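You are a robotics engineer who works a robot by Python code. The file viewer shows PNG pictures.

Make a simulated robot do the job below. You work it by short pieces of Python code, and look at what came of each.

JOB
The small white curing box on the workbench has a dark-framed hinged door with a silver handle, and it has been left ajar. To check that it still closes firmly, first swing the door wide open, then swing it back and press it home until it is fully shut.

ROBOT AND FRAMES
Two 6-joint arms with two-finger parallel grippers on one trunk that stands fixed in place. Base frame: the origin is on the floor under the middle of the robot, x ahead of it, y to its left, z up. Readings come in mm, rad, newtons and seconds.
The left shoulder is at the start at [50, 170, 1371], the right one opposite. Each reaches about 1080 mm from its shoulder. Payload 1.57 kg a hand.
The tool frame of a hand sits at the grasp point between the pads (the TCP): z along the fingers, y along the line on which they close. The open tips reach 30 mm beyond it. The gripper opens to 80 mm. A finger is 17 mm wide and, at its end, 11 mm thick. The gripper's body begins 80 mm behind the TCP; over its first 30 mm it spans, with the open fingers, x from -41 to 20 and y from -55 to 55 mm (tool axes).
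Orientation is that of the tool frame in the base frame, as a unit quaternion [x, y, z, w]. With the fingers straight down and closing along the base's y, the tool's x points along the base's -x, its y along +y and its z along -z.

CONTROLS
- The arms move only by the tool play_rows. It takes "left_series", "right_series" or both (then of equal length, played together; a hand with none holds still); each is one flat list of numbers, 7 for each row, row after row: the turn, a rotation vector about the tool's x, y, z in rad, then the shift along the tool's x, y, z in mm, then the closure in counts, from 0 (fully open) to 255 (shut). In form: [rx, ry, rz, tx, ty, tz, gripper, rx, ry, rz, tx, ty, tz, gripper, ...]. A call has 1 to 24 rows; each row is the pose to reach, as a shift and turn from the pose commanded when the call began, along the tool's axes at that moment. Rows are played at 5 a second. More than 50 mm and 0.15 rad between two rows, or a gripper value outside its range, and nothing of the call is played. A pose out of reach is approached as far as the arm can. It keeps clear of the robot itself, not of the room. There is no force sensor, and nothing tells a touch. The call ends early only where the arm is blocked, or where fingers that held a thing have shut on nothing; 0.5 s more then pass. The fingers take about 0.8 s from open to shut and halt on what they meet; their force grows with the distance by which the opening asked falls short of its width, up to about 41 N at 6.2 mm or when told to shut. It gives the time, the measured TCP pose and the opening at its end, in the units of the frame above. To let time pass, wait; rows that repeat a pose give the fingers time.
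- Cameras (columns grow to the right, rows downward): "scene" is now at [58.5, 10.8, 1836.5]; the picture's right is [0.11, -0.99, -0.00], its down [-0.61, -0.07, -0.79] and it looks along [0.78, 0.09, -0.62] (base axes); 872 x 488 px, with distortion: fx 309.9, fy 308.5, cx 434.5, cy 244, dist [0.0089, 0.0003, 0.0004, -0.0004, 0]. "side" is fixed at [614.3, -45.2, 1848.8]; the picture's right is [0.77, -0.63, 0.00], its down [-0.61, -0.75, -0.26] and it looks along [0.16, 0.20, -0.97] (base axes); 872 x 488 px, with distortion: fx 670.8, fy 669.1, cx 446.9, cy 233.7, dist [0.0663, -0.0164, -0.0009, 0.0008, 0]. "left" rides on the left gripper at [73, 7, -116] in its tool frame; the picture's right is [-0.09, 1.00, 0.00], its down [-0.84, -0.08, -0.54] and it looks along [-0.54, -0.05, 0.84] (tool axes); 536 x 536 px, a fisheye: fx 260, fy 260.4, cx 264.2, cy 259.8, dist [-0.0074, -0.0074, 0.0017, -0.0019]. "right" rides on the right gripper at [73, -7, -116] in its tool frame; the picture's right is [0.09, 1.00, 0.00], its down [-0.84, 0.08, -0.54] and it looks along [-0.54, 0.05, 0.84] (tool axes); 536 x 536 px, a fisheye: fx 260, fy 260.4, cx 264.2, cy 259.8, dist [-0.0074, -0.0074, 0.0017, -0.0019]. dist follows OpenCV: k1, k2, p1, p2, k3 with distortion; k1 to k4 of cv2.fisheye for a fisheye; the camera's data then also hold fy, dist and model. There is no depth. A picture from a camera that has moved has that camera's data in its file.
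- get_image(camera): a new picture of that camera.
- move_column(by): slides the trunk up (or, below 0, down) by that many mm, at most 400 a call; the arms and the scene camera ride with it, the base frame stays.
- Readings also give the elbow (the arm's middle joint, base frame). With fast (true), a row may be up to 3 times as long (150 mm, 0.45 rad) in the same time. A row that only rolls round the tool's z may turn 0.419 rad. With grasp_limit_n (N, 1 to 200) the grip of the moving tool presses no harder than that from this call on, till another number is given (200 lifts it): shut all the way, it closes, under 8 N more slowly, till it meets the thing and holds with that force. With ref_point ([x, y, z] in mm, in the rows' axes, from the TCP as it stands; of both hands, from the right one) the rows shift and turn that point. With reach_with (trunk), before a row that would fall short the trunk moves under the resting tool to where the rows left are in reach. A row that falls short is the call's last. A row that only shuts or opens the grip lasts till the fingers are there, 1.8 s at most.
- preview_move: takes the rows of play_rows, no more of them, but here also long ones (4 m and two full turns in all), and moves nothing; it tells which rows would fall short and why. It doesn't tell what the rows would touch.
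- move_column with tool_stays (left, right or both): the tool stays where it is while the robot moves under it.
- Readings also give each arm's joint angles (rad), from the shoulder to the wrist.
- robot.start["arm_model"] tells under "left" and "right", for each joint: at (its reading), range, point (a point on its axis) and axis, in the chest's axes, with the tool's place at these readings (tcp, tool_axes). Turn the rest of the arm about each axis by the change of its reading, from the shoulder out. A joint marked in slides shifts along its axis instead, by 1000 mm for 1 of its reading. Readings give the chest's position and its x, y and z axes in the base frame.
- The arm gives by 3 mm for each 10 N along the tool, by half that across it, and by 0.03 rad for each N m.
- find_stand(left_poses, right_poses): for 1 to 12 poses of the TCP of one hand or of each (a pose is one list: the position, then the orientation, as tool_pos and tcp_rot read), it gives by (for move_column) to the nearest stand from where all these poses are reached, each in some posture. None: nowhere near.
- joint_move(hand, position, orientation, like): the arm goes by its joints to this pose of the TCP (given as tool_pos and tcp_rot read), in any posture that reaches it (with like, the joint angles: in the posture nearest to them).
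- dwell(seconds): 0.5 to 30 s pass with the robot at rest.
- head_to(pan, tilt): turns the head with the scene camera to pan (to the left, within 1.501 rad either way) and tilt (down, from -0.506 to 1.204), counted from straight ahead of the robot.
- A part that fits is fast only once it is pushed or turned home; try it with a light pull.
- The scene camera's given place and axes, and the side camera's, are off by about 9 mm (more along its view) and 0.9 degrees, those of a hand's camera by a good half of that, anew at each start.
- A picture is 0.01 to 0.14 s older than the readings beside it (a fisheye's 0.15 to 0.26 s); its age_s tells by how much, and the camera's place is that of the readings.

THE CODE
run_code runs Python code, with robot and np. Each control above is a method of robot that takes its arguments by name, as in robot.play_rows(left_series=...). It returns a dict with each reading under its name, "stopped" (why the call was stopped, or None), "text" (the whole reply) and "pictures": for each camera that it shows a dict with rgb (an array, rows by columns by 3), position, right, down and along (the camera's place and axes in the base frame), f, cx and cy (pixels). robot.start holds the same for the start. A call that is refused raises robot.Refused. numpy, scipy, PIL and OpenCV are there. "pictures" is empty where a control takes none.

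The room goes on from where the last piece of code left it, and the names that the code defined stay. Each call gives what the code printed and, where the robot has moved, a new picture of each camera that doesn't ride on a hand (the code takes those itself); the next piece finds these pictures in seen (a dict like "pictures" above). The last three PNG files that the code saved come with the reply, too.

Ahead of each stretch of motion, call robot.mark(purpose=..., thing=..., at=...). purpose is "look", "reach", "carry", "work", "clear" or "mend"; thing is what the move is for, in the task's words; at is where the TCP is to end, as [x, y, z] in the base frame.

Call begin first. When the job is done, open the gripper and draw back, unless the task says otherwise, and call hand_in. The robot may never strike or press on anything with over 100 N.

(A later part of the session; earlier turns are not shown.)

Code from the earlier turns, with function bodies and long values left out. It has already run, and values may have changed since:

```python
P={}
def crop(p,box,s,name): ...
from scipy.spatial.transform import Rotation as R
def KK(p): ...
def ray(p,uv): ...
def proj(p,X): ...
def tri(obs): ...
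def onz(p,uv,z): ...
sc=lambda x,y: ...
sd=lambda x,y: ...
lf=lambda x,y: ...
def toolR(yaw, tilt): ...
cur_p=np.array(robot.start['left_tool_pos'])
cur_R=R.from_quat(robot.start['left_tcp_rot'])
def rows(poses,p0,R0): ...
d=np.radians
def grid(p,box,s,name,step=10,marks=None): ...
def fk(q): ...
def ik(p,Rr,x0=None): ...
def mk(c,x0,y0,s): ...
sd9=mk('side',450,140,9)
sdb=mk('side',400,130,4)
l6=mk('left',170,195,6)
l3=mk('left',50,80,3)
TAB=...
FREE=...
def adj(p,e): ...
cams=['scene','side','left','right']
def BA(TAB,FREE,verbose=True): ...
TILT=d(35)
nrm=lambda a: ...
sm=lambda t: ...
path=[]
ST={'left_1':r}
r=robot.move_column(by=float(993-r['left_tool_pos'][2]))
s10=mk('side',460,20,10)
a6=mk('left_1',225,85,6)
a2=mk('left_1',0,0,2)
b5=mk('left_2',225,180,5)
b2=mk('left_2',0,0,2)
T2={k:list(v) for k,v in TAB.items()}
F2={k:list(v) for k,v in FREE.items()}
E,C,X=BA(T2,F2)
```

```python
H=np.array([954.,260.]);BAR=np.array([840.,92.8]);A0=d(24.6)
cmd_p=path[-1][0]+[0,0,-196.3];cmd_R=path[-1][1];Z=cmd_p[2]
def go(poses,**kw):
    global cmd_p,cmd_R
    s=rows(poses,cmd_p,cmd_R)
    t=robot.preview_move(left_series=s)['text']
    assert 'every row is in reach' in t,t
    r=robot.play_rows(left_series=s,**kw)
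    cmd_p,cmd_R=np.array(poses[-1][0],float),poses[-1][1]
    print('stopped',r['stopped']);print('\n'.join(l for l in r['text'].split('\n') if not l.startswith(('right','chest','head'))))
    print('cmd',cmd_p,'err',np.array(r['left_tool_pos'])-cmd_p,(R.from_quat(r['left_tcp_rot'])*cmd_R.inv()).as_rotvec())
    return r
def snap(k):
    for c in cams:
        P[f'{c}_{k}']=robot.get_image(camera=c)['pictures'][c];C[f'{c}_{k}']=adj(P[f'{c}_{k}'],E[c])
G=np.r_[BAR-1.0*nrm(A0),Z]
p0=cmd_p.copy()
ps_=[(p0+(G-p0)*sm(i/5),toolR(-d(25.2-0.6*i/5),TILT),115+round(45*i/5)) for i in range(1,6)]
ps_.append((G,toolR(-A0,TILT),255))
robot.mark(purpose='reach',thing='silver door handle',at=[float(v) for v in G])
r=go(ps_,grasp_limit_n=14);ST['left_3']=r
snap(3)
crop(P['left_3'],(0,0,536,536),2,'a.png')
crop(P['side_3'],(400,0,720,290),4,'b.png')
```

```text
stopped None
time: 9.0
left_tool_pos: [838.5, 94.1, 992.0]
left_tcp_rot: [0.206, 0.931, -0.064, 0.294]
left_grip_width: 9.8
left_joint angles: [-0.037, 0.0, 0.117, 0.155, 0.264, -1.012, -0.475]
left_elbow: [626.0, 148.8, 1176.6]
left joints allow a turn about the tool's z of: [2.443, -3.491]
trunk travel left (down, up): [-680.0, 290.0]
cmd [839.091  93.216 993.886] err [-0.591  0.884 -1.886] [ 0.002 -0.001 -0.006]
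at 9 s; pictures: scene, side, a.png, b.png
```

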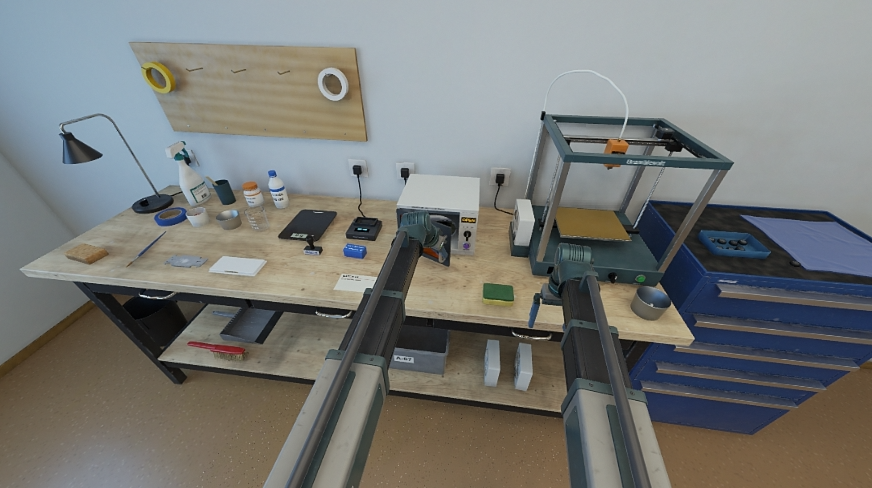

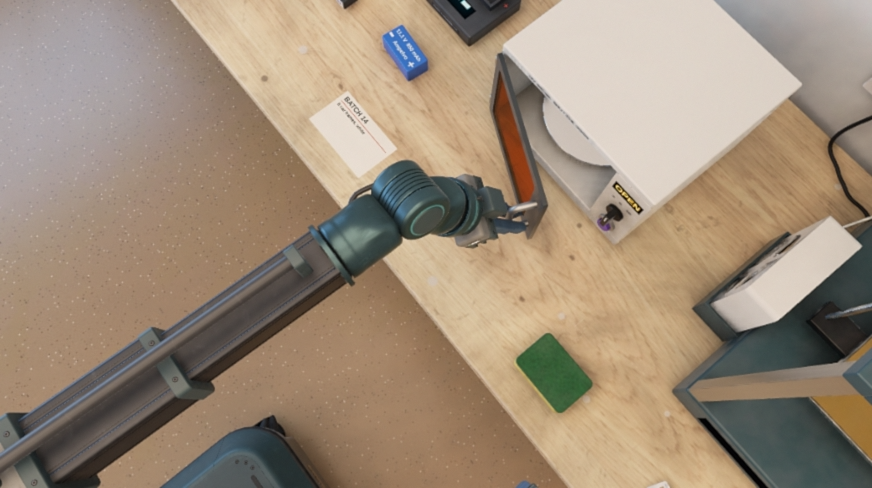

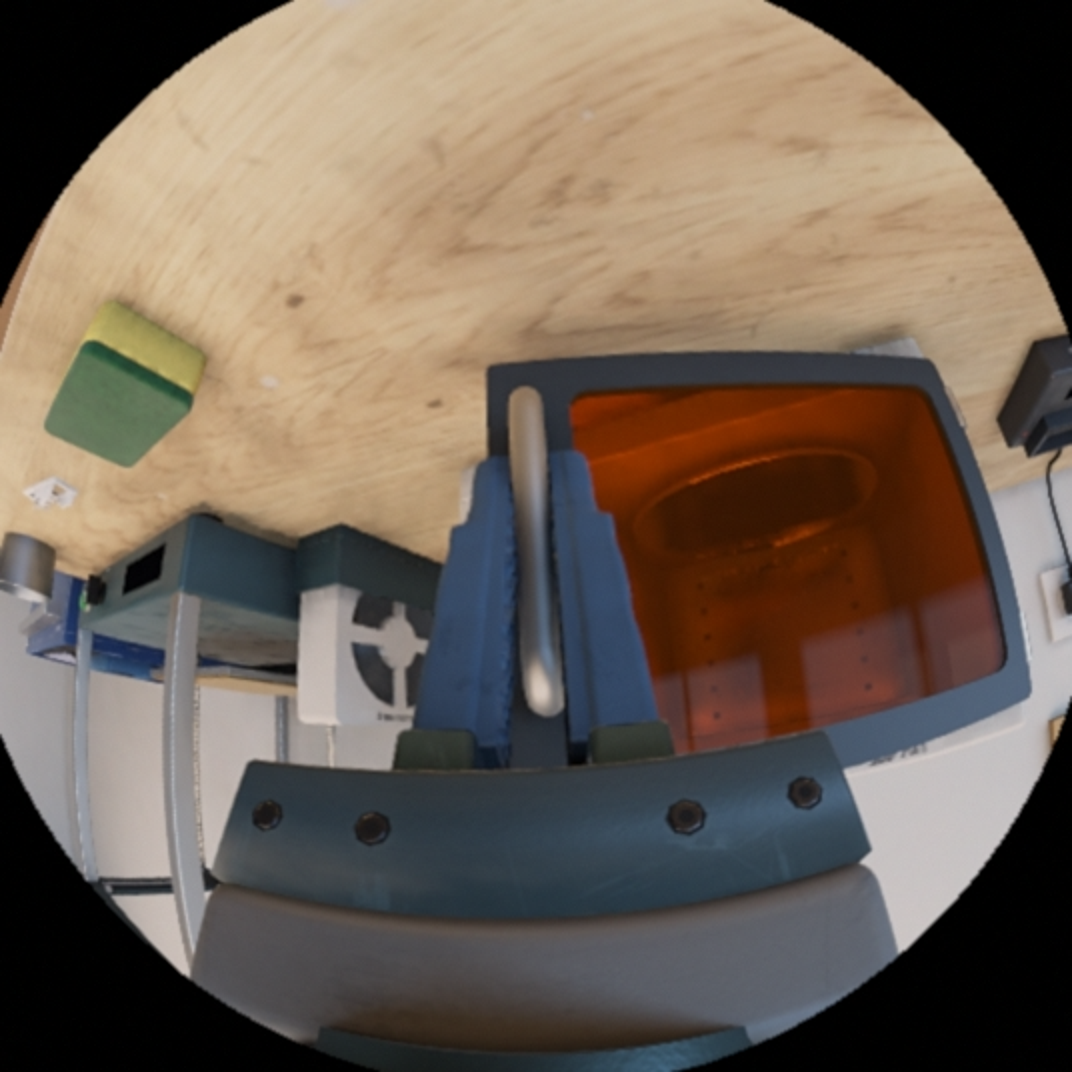

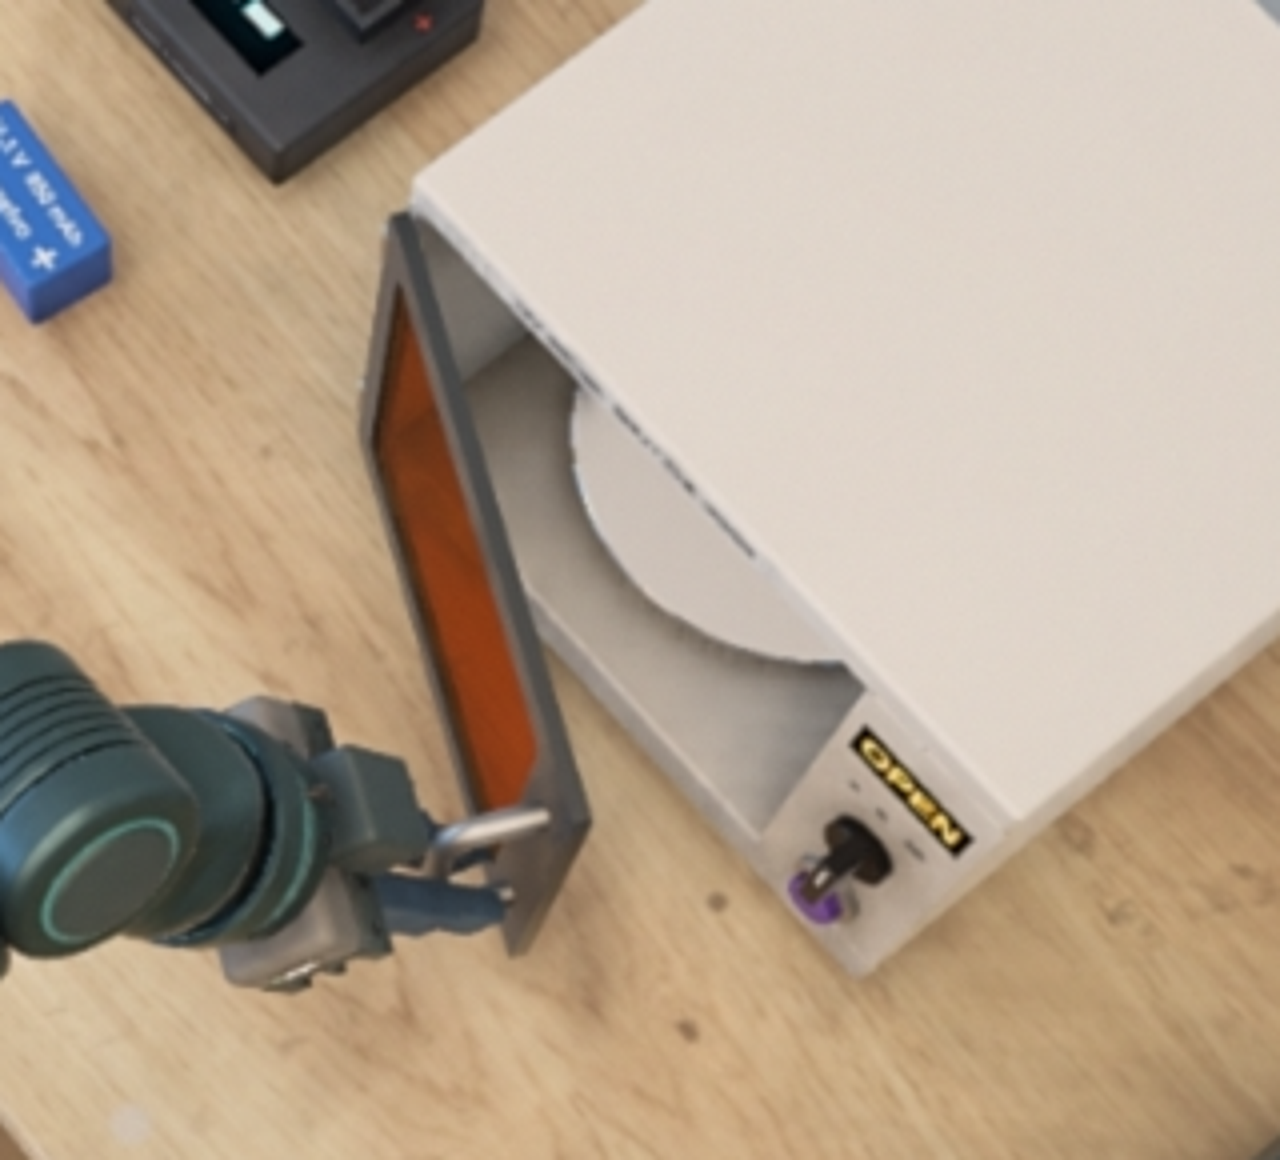

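```python
def door(a,off=0):
    v=R.from_euler('z',-(a-A0)).apply(np.r_[G[:2]-H,0])
    return np.r_[H+v[:2]+off*nrm(a),Z],toolR(-a,TILT)
def arc(a0,a1,n):
    return [door(d(a0+(a1-a0)*sm(i/n)))+(255,) for i in range(1,n+1)]
robot.mark(purpose='work',thing='curing box door: swing wide open',at=[float(v) for v in door(d(86))[0]])
r=go(arc(24.6,86,16));ST['left_4']=r
snap(4)
crop(P['left_4'],(0,0,536,536),2,'a.png')
crop(P['side_4'],(250,0,720,290),3,'b.png')
```

```text
Traceback (most recent call last):
  File "code12", line 8, in <module>
    r=go(arc(24.6,86,16));ST['left_4']=r
  File "code11", line 8, in go
    assert 'every row is in reach' in t,t
           ^^^^^^^^^^^^^^^^^^^^^^^^^^^^
AssertionError: left hand would fall short: row 14, 15, 16 (row 14: the arm can't take that pose from this posture; short by 12.0 mm and 0.052 rad; no clear posture reaches the last pose from here; with reach_with the robot looks for a place from which the rows are in reach)
at 9 s; pictures: scene, side
```

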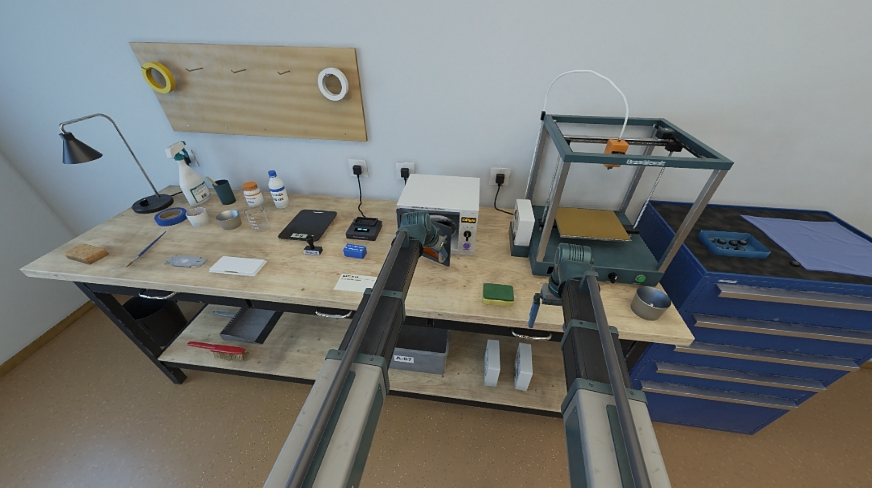

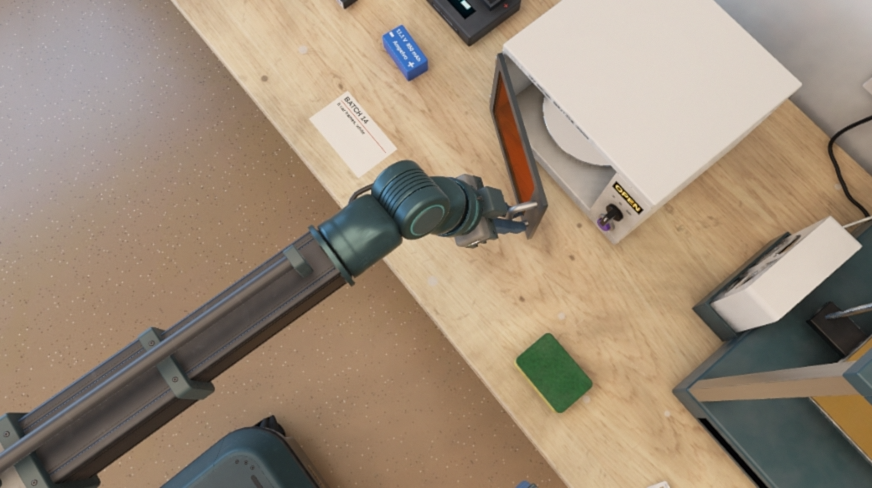

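```python
def pv(poses): return robot.preview_move(left_series=rows(poses,cmd_p,cmd_R))['text']
angs=np.linspace(24.6,110,23)[1:];print(angs)
for dz in [0,-1,-2,1,2]:
    print('dz',dz,pv([(door(d(a))[0]+[0,0,dz*(a-24.6)/60],door(d(a))[1],255) for a in angs])[:170])
for k in [.9,.8,.7,.6,.5]:
    print('k',k,pv([(door(d(a))[0],toolR(-d(24.6+k*(a-24.6)),TILT),255) for a in angs])[:170])
for a in [70,75,80,83,86,90,100]: print(a,ik(*door(d(a))))
```

```text
[ 28.482  32.364  36.245  40.127  44.009  47.891  51.773  55.655  59.536  63.418  67.3    71.182  75.064  78.945  82.827  86.709  90.591  94.473  98.355
 102.236 106.118 110.   ]
dz 0 left hand would fall short: row 14, 15, 16, 17, 18, 19, 20, 21, 22 (row 14: the arm can't take that pose from this posture; short by 15.0 mm and 0.07 rad; no clear postur
dz -1 left hand would fall short: row 16 (row 16: the arm can't take that pose from this posture; short by 7.0 mm and 0.035 rad; another posture of the arm reaches the last pos
dz -2 every row is in reach
dz 1 left hand would fall short: row 13, 14, 15, 16, 17, 18, 19, 20, 21, 22 (row 13: the arm can't take that pose from this posture; short by 14.0 mm and 0.07 rad; no clear po
dz 2 left hand would fall short: row 11, 12, 13, 14, 15, 16, 17, 18, 19, 20, 21, 22 (row 11: the arm can't take that pose from this posture; short by 14.0 mm and 0.07 rad; no 
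k 0.9 left hand would fall short: row 14, 15, 16, 17, 18, 19, 20, 21, 22 (row 14: the arm can't take that pose from this posture; short by 8.0 mm and 0.035 rad; no clear postur
k 0.8 left hand would fall short: row 14, 15, 16, 17, 18, 19, 20, 21, 22 (row 14: the arm can't take that pose from this posture; short by 8.0 mm and 0.035 rad; no clear postur
k 0.7 left hand would fall short: row 14, 15, 16, 17, 18, 19, 20, 21, 22 (row 14: the arm can't take that pose from this posture; short by 8.0 mm and 0.017 rad; no clear postur
k 0.6 left hand would fall short: row 14, 15, 16, 17, 18, 19, 21, 22 (row 14: the arm can't take that pose from this posture; short by 8.0 mm and 0.017 rad; no clear posture re
k 0.5 left hand would fall short: row 14, 15, 16, 17, 18, 19, 21, 22 (row 14: the arm can't take that pose from this posture; short by 8.0 mm and 0.017 rad; no clear posture re
70 [ 0.258  0.283  0.609 -1.518 -1.496 -0.197]
75 [ 0.284  0.297  0.611 -1.583 -1.589 -0.197]
80 [ 0.307  0.312  0.607 -1.646 -1.679 -0.197]
83 [ 0.319  0.322  0.602 -1.683 -1.733 -0.197]
86 [ 0.331  0.333  0.595 -1.719 -1.786 -0.197]
90 [ 0.344  0.348  0.583 -1.765 -1.856 -0.197]
100 [ 0.369  0.388  0.54  -1.872 -2.031 -0.197]
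at 9 s; pictures: scene, side
```

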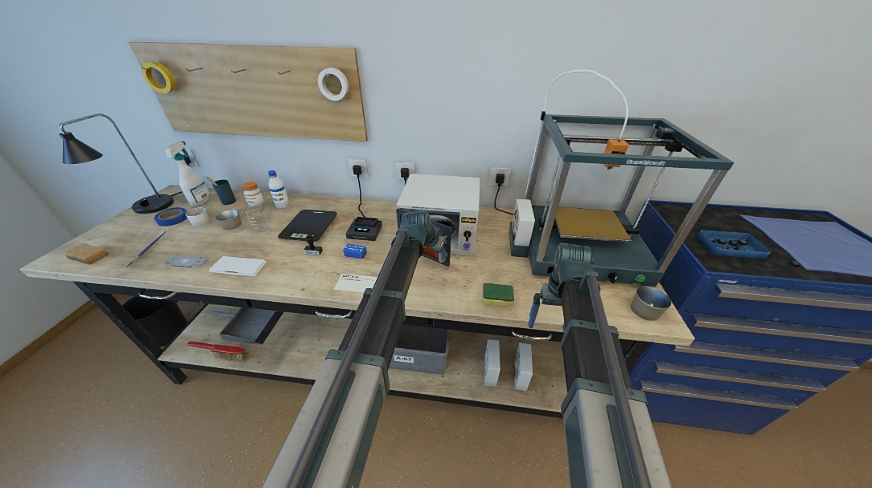

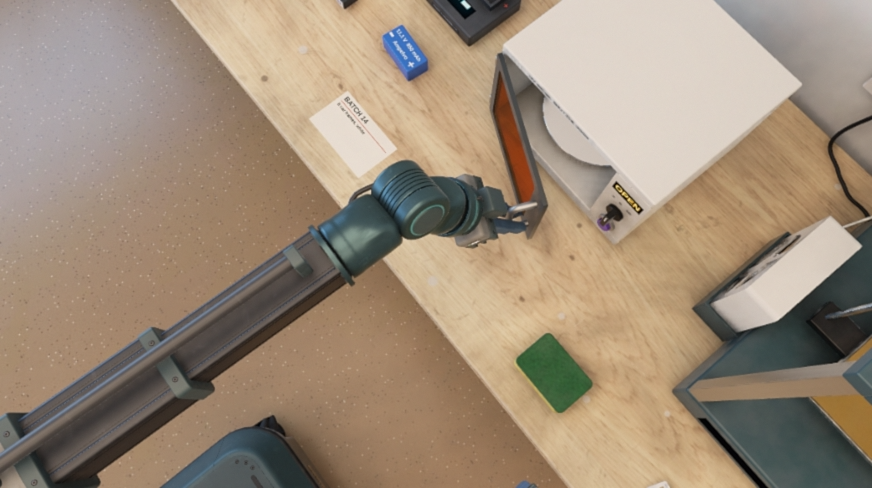

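```python
mid={}
for aend in [-2,55,85,105]:
    ok=[]
    for dz in np.arange(-9,7.1,1):
        aa=np.linspace(24.6,aend,9)[1:]
        t=pv([(door(d(a))[0]+[0,0,dz*(a-24.6)/(aend-24.6)],door(d(a))[1],255) for a in aa])
        if 'every row' in t: ok.append(float(dz))
    print(aend,ok)
ok=[]
for dz in np.arange(-7,7.1,1):
    if 'every row' in pv([(cmd_p+[0,0,dz],cmd_R,255)]): ok.append(float(dz))
print(ok)
```

```text
-2 [-4.0, -3.0, -2.0, -1.0, 0.0, 1.0]
55 [-4.0, -3.0, -2.0, -1.0, 0.0, 1.0]
85 [-4.0, -3.0, -2.0, -1.0, 0.0, 1.0]
105 [-6.0, -5.0, -4.0, -3.0, -2.0]
[-4.0, -3.0, -2.0, -1.0, 0.0, 1.0]
at 9 s; pictures: scene, side
```

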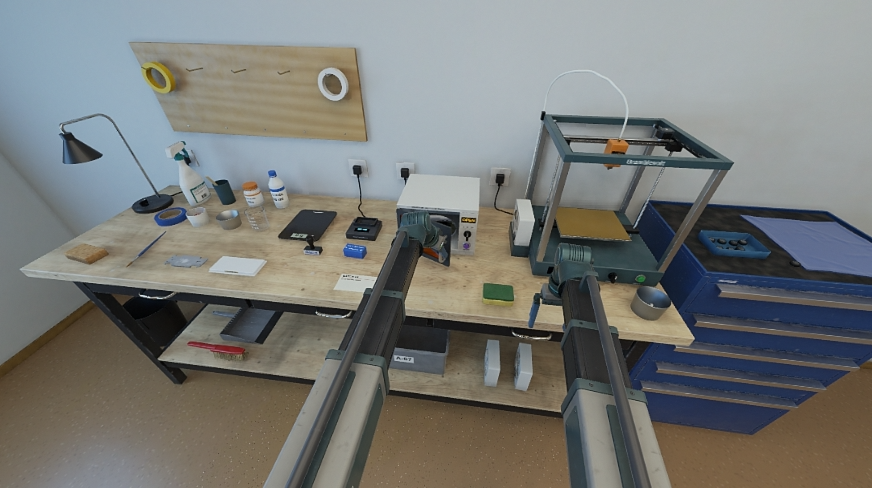

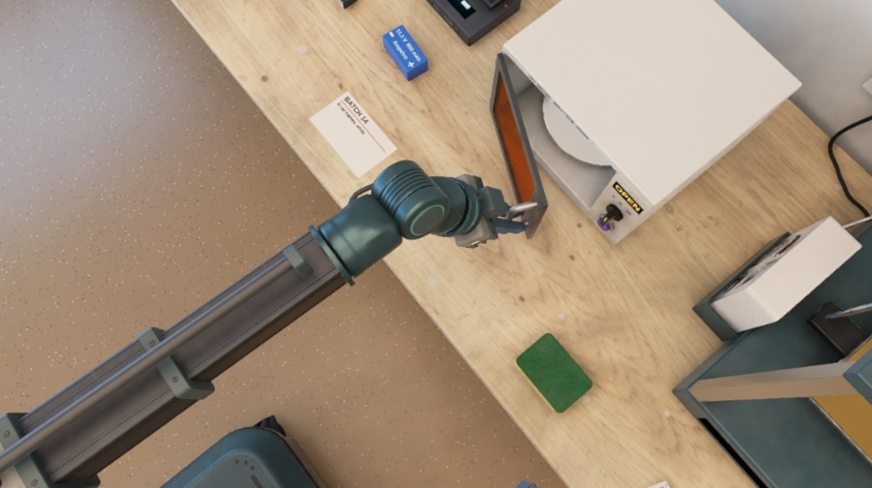

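```python
def door(a,off=0):
    v=R.from_euler('z',-(a-A0)).apply(np.r_[G[:2]-H,0])
    dz=-1.2-1.8*max(0,np.degrees(a)-24.6)/75
    return np.r_[H+v[:2]+off*nrm(a),Z+dz],toolR(-a,TILT)
robot.mark(purpose='work',thing='curing box door: swing wide open',at=[float(v) for v in door(d(87))[0]])
r=go(arc(24.6,87,16));ST['left_4']=r
snap(4)
crop(P['left_4'],(0,0,536,536),2,'a.png')
crop(P['side_4'],(250,0,720,290),3,'b.png')
```

```text
stopped None
time: 12.5
left_tool_pos: [754.1, 284.5, 991.8]
left_tcp_rot: [0.657, 0.691, -0.207, 0.218]
left_grip_width: 9.8
left_joint angles: [0.333, 0.0, 0.15, 0.185, 0.593, -1.728, -1.805]
left_elbow: [651.4, 377.4, 1175.9]
left joints allow a turn about the tool's z of: [1.047, -4.712]
trunk travel left (down, up): [-680.0, 290.0]
cmd [752.959 284.563 991.188] err [ 1.141 -0.063  0.612] [ 0.    -0.    -0.002]
at 13 s; pictures: scene, side, a.png, b.png
```

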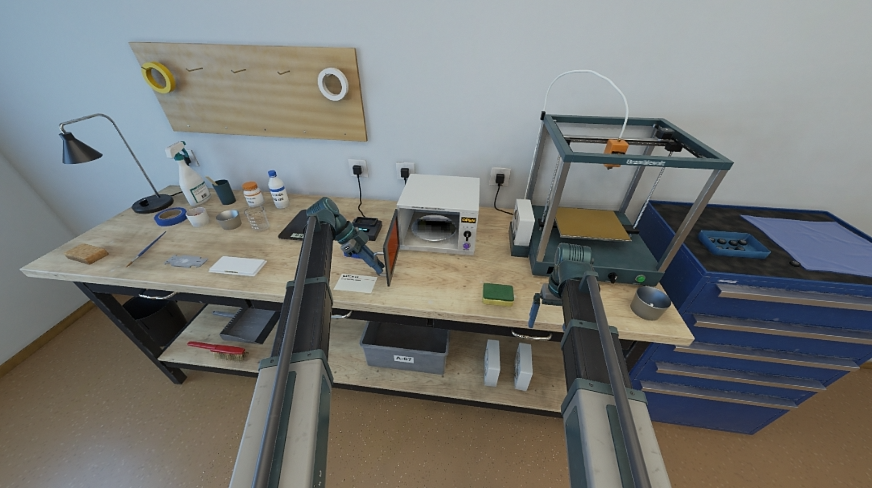

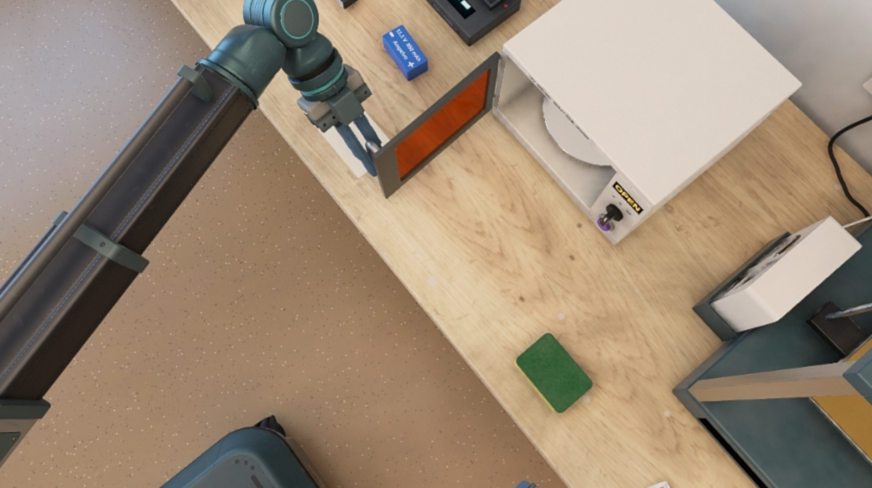

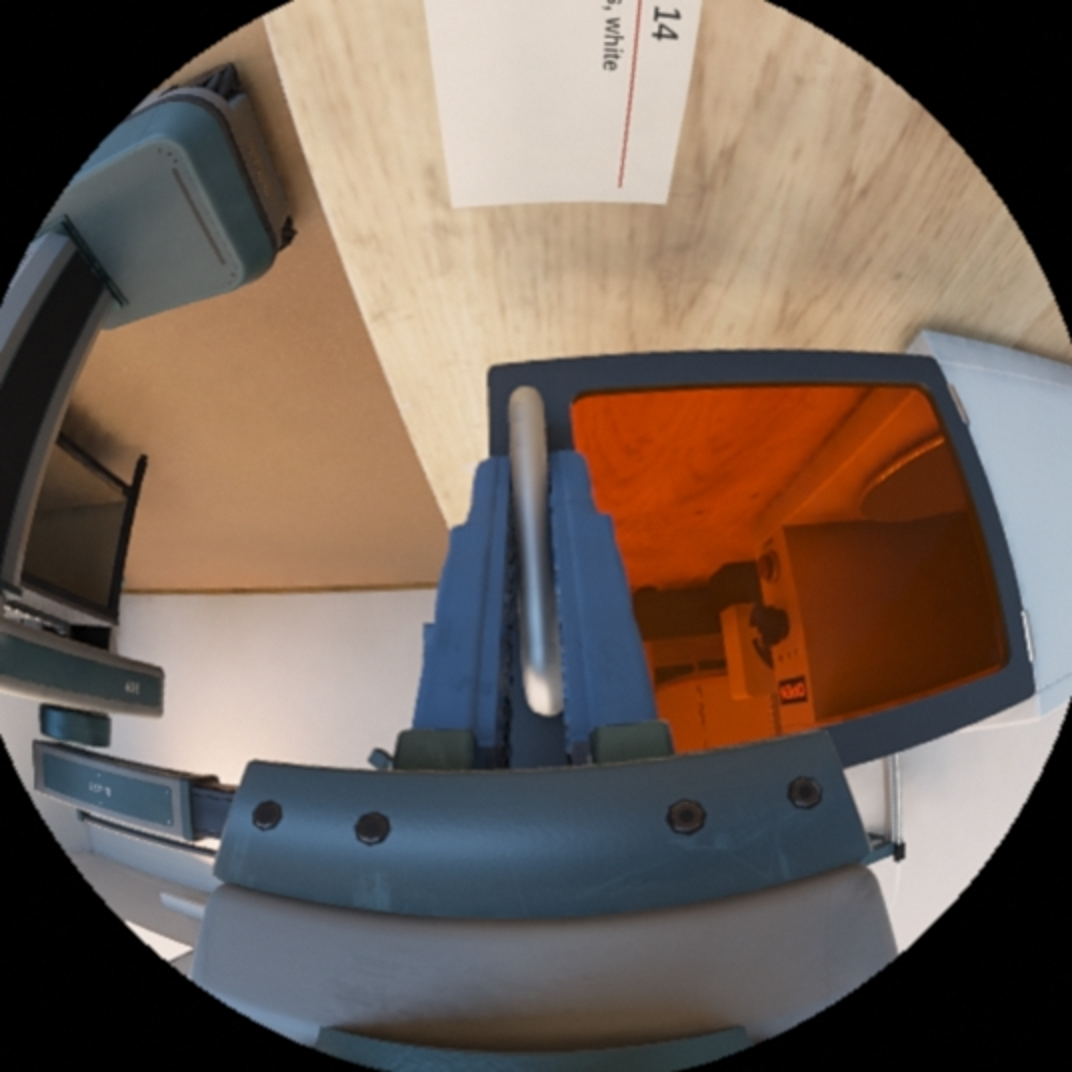

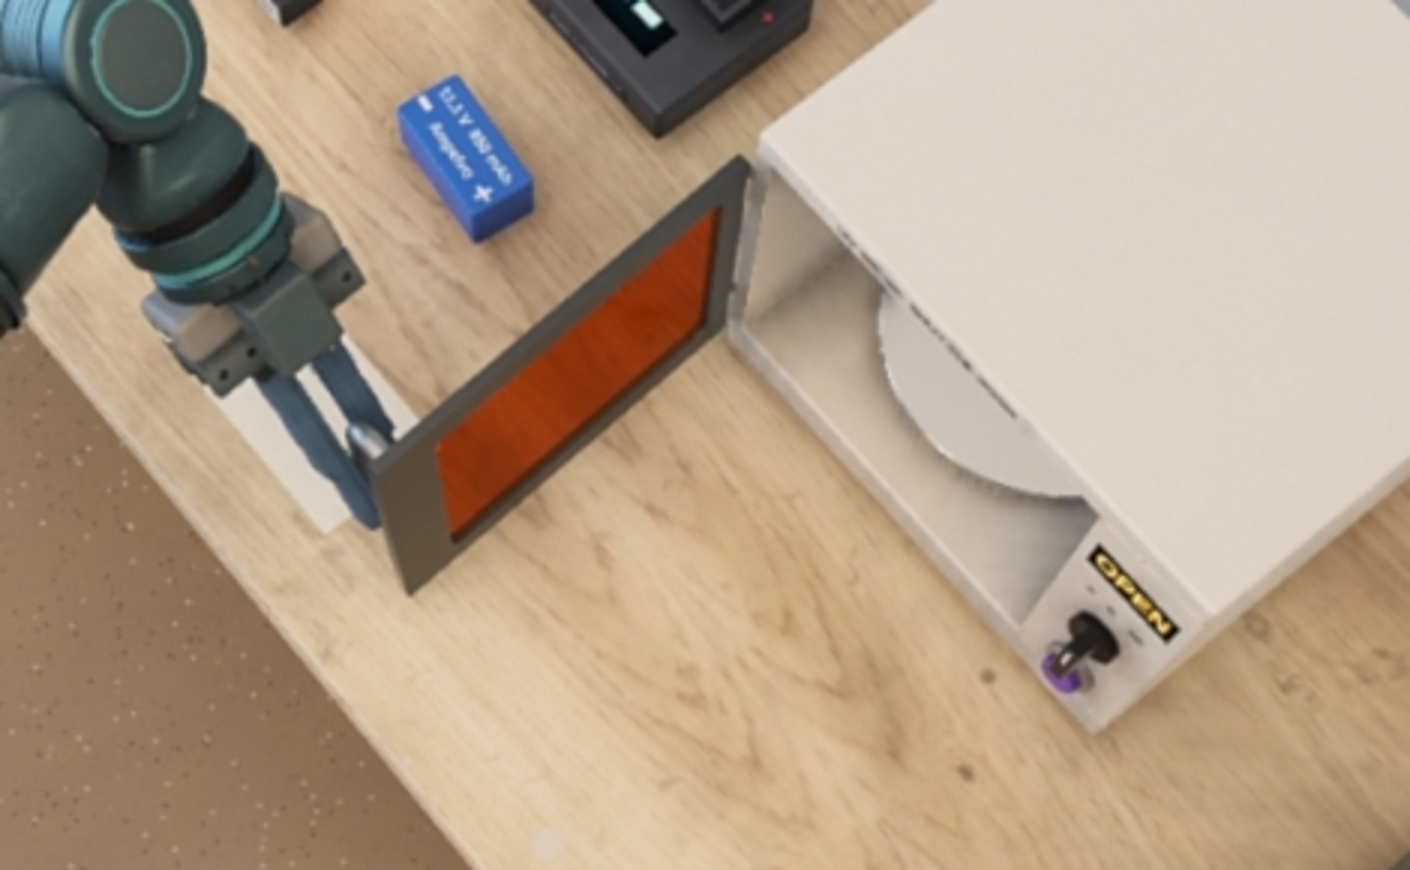

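```python
robot.mark(purpose='work',thing='curing box door: swing wide open',at=[float(v) for v in door(d(94))[0]])
r=go(arc(87,94,4));ST['left_5']=r
snap(5)
crop(P['left_5'],(0,0,536,536),2,'a.png')
def dpts(a):
    out=[]
    for n in ['doorTF','doorTFb','doorBF','doorTH','hTop']:
        v=R.from_euler('z',-(d(a)-A0)).apply(X[n]-np.r_[H,0]);out.append(v+np.r_[H,0])
    return np.array(out)
grid(P['side_5'],(250,0,720,290),3,'b.png',50,proj(C['side'],dpts(94)))
```

```text
stopped None
time: 13.7
left_tool_pos: [759.0, 309.6, 993.2]
left_tcp_rot: [0.699, 0.649, -0.22, 0.205]
left_grip_width: 9.8
left_joint angles: [0.354, 0.0, 0.164, 0.199, 0.567, -1.81, -1.93]
left_elbow: [672.1, 400.4, 1173.3]
left joints allow a turn about the tool's z of: [1.047, -4.887]
trunk travel left (down, up): [-680.0, 290.0]
cmd [757.451 308.88  991.02 ] err [1.549 0.72  2.18 ] [-0.    -0.001 -0.004]
at 14 s; pictures: scene, side, a.png, b.png
```

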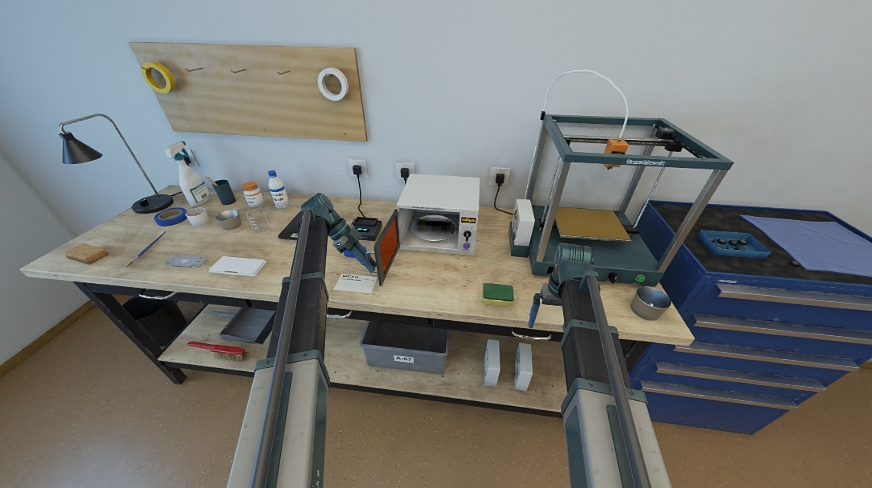

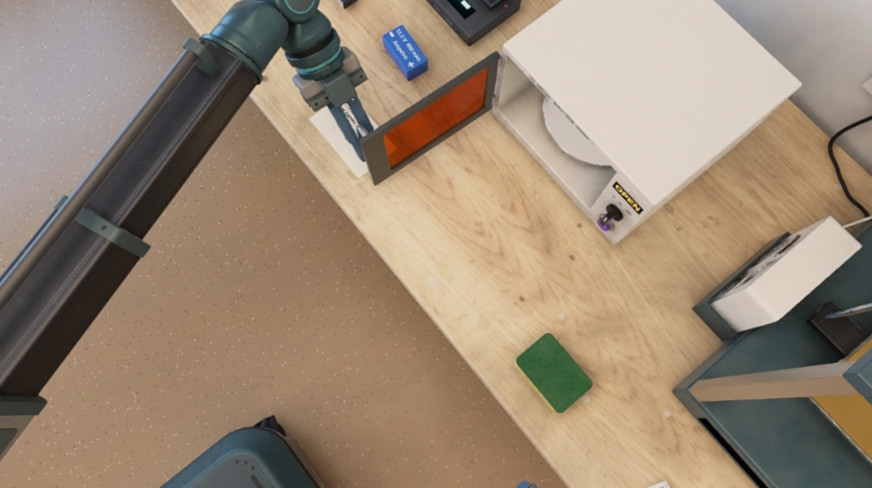

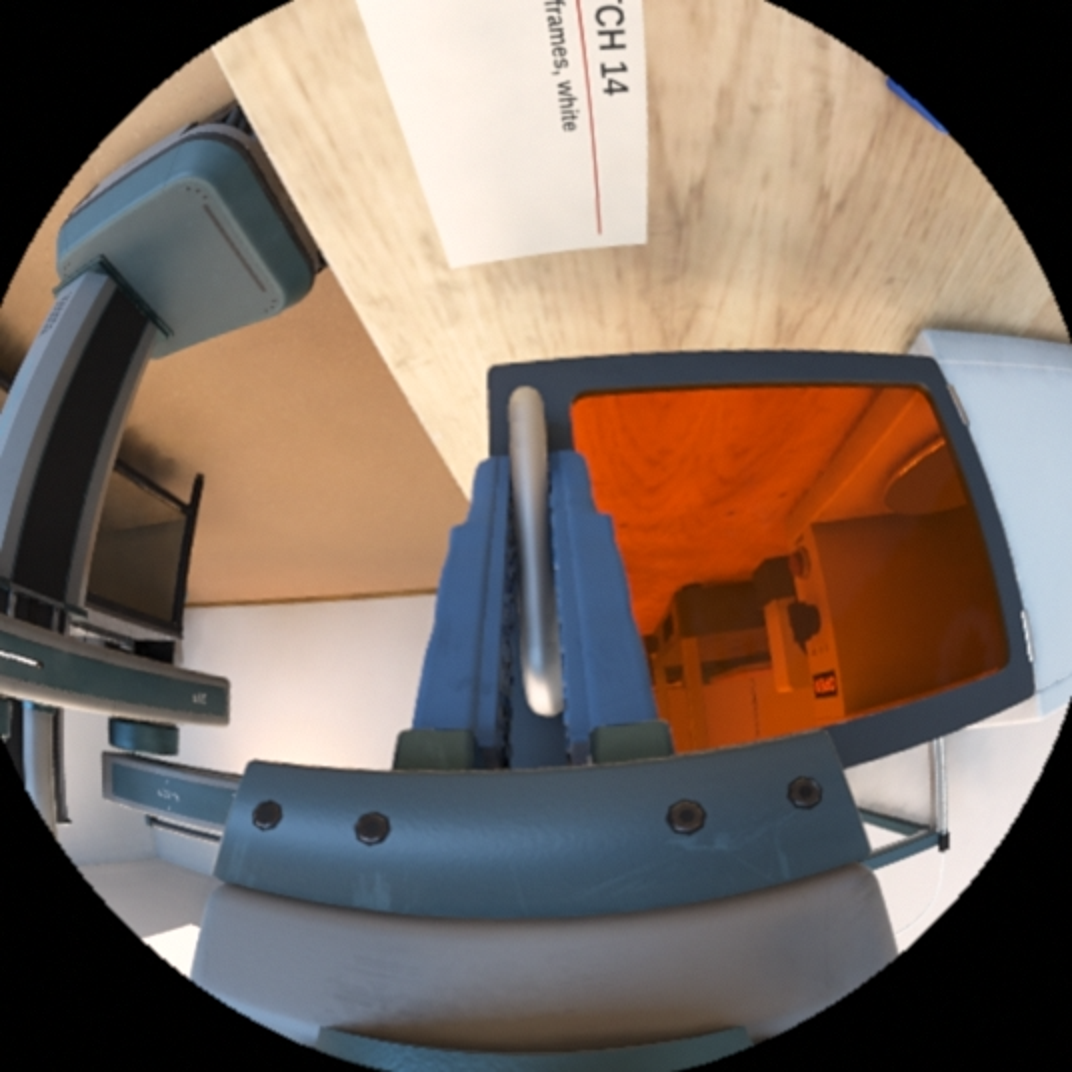

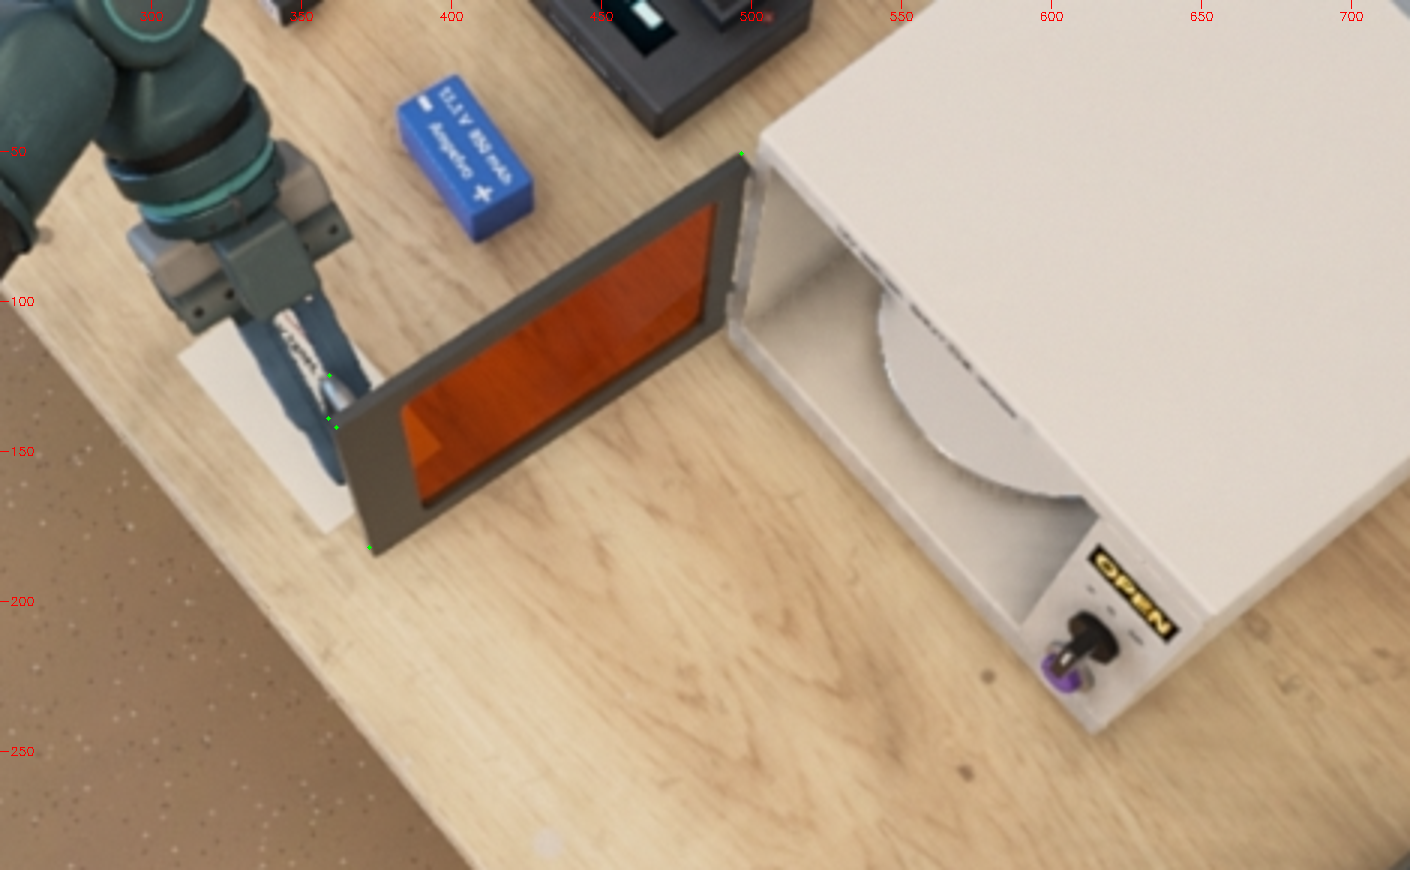

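```python
robot.mark(purpose='work',thing='curing box door: swing wide open',at=[float(v) for v in door(d(100))[0]])
r=go(arc(94,100,3));ST['left_6']=r
snap(6)
crop(P['left_6'],(0,0,536,536),2,'a.png')
grid(P['side_6'],(250,0,720,290),3,'b.png',50,proj(C['side'],dpts(100)))
print(pv(arc(100,0,24)))
```

```text
stopped None
time: 14.6
left_tool_pos: [762.9, 327.8, 992.1]
left_tcp_rot: [0.732, 0.612, -0.231, 0.193]
left_grip_width: 9.8
left_joint angles: [0.367, 0.0, 0.176, 0.211, 0.541, -1.871, -2.032]
left_elbow: [692.7, 414.3, 1174.0]
left joints allow a turn about the tool's z of: [0.873, -4.887]
trunk travel left (down, up): [-680.0, 290.0]
cmd [763.637 329.158 990.876] err [-0.737 -1.358  1.224] [-0.     0.    -0.004]
every row is in reach
at 15 s; pictures: scene, side, a.png, b.png
```

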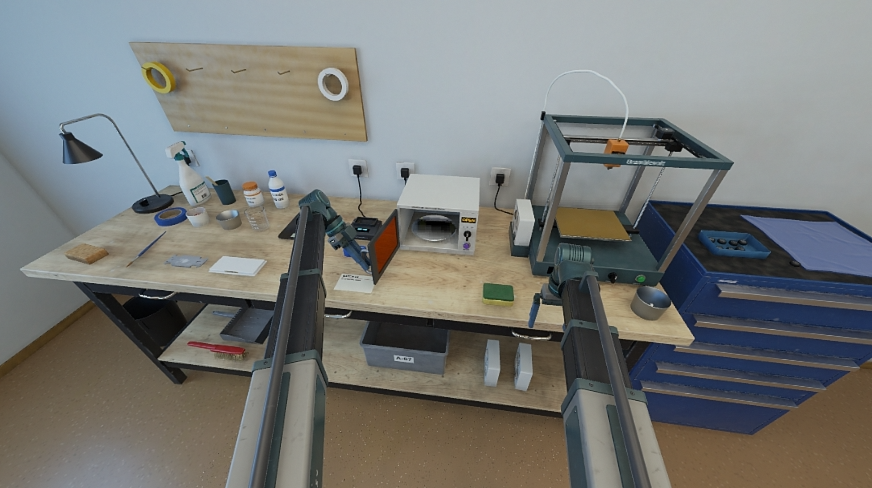

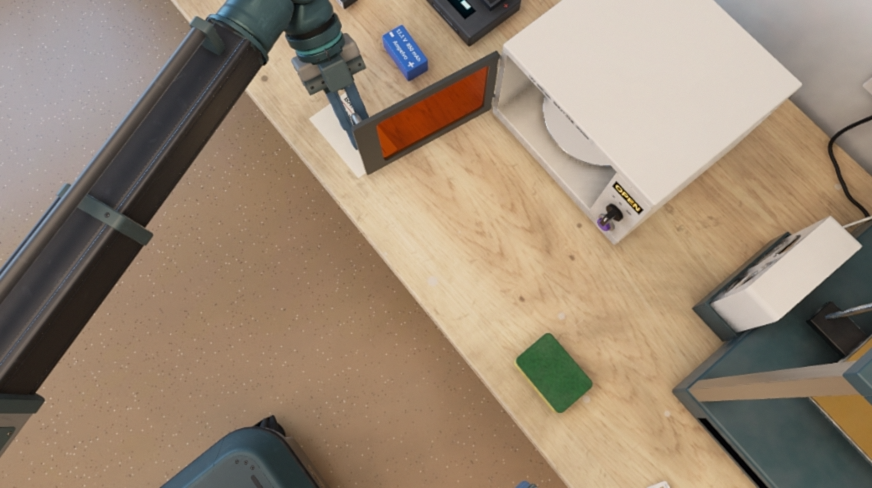

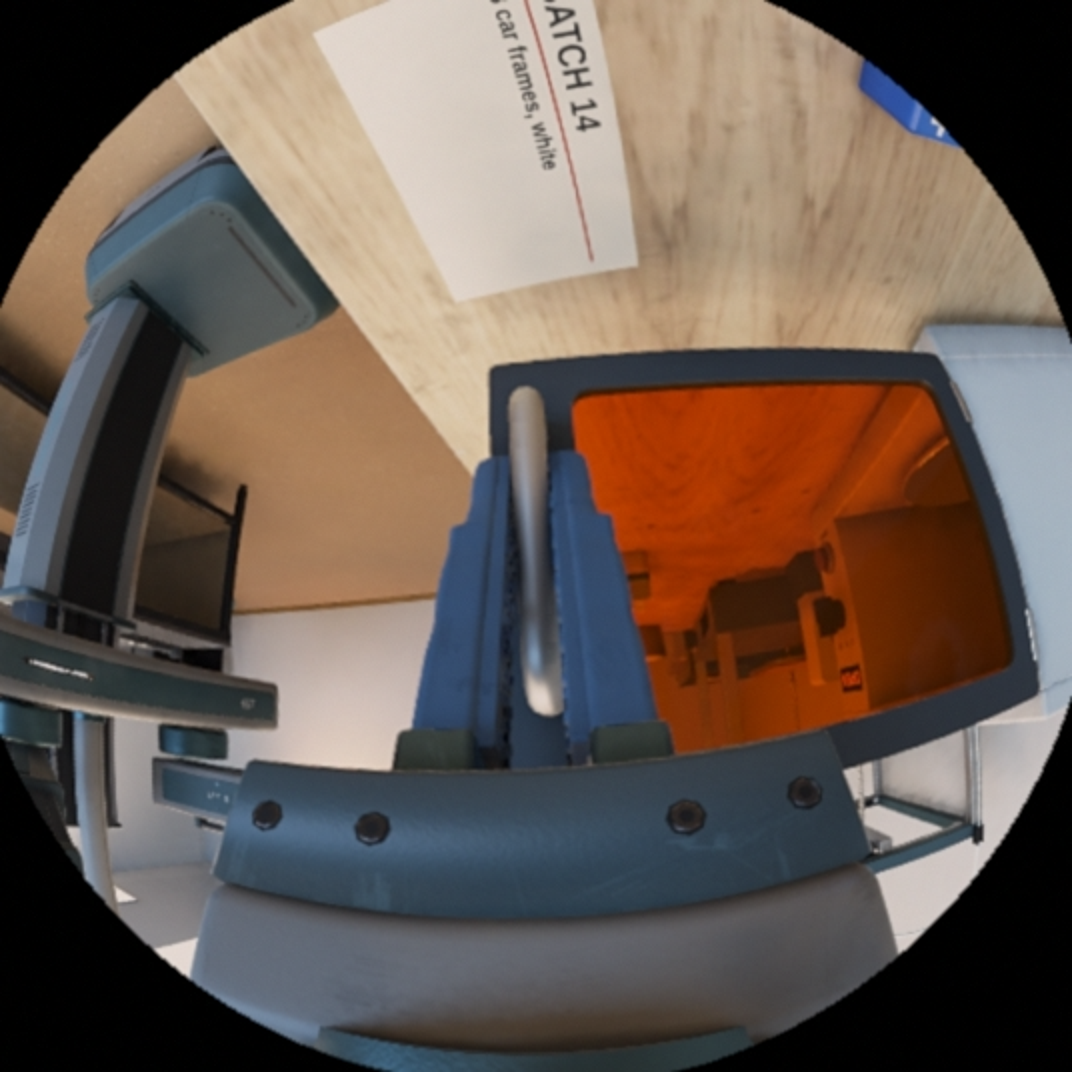

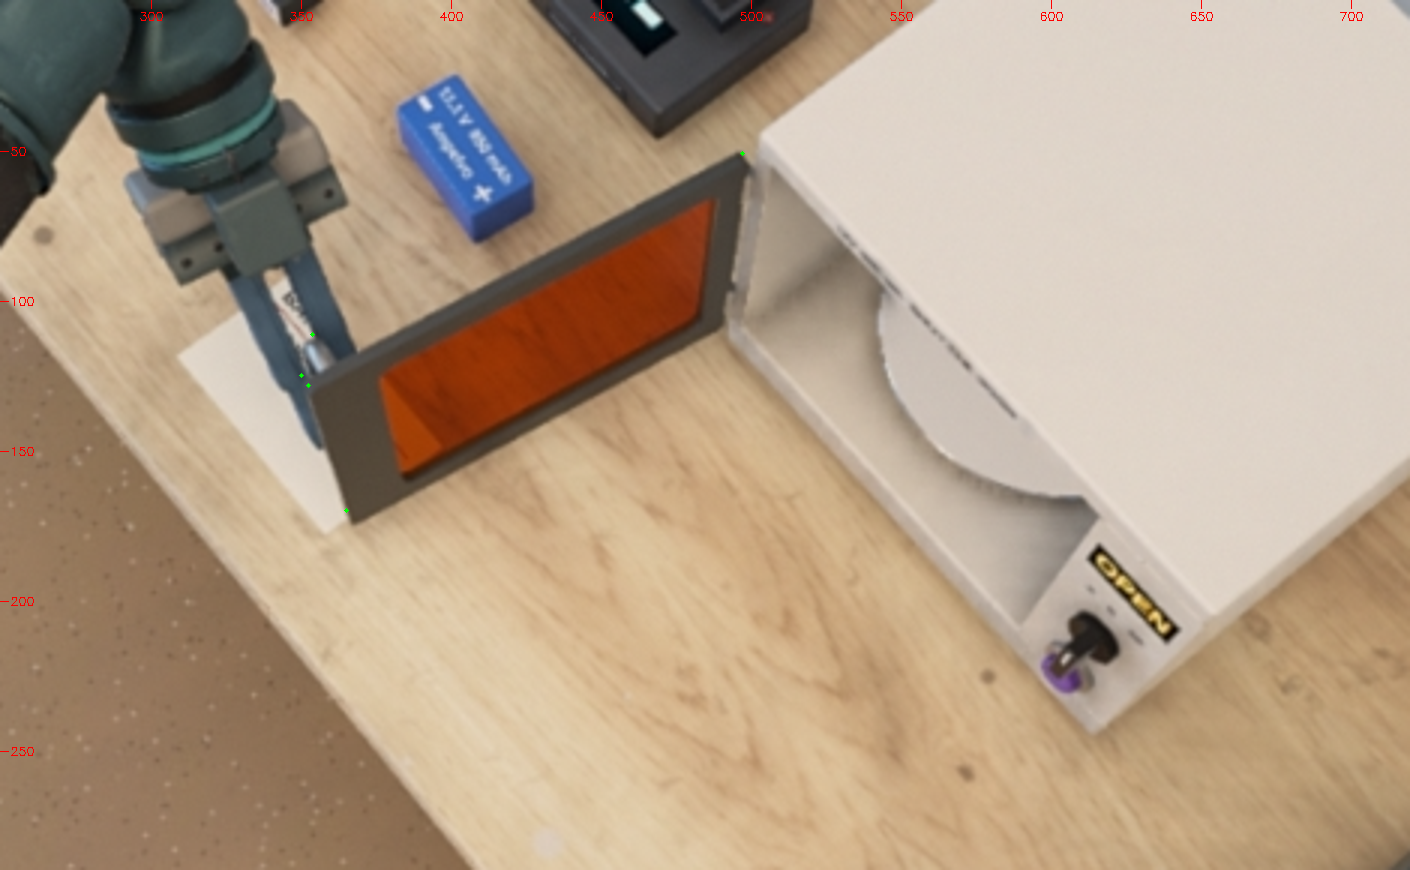

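```python
robot.mark(purpose='work',thing='curing box door: swing back and press home',at=[float(v) for v in door(d(-0.8))[0]])
r=go(arc(100,-0.8,24),grasp_limit_n=25);ST['left_7']=r
snap(7)
crop(P['left_7'],(0,0,536,536),2,'a.png')
grid(P['side_7'],(460,20,700,270),5,'b.png',50,proj(C['side'],dpts(0)))
crop(P['scene_7'],(370,160,510,280),7,'c.png')
```

```text
stopped None
time: 19.7
left_tool_pos: [919.8, 59.4, 992.9]
left_tcp_rot: [-0.007, 0.954, 0.003, 0.301]
left_grip_width: 9.7
left_joint angles: [-0.152, 0.0, 0.159, 0.192, -0.117, -0.969, 0.206]
left_elbow: [694.7, 73.1, 1173.3]
left joints allow a turn about the tool's z of: [3.142, -2.793]
trunk travel left (down, up): [-680.0, 290.0]
cmd [921.738  60.05  992.686] err [-1.938 -0.65   0.214] [ 0.002 -0.     0.001]
at 20 s; pictures: scene, side, a.png, b.png, c.png
```

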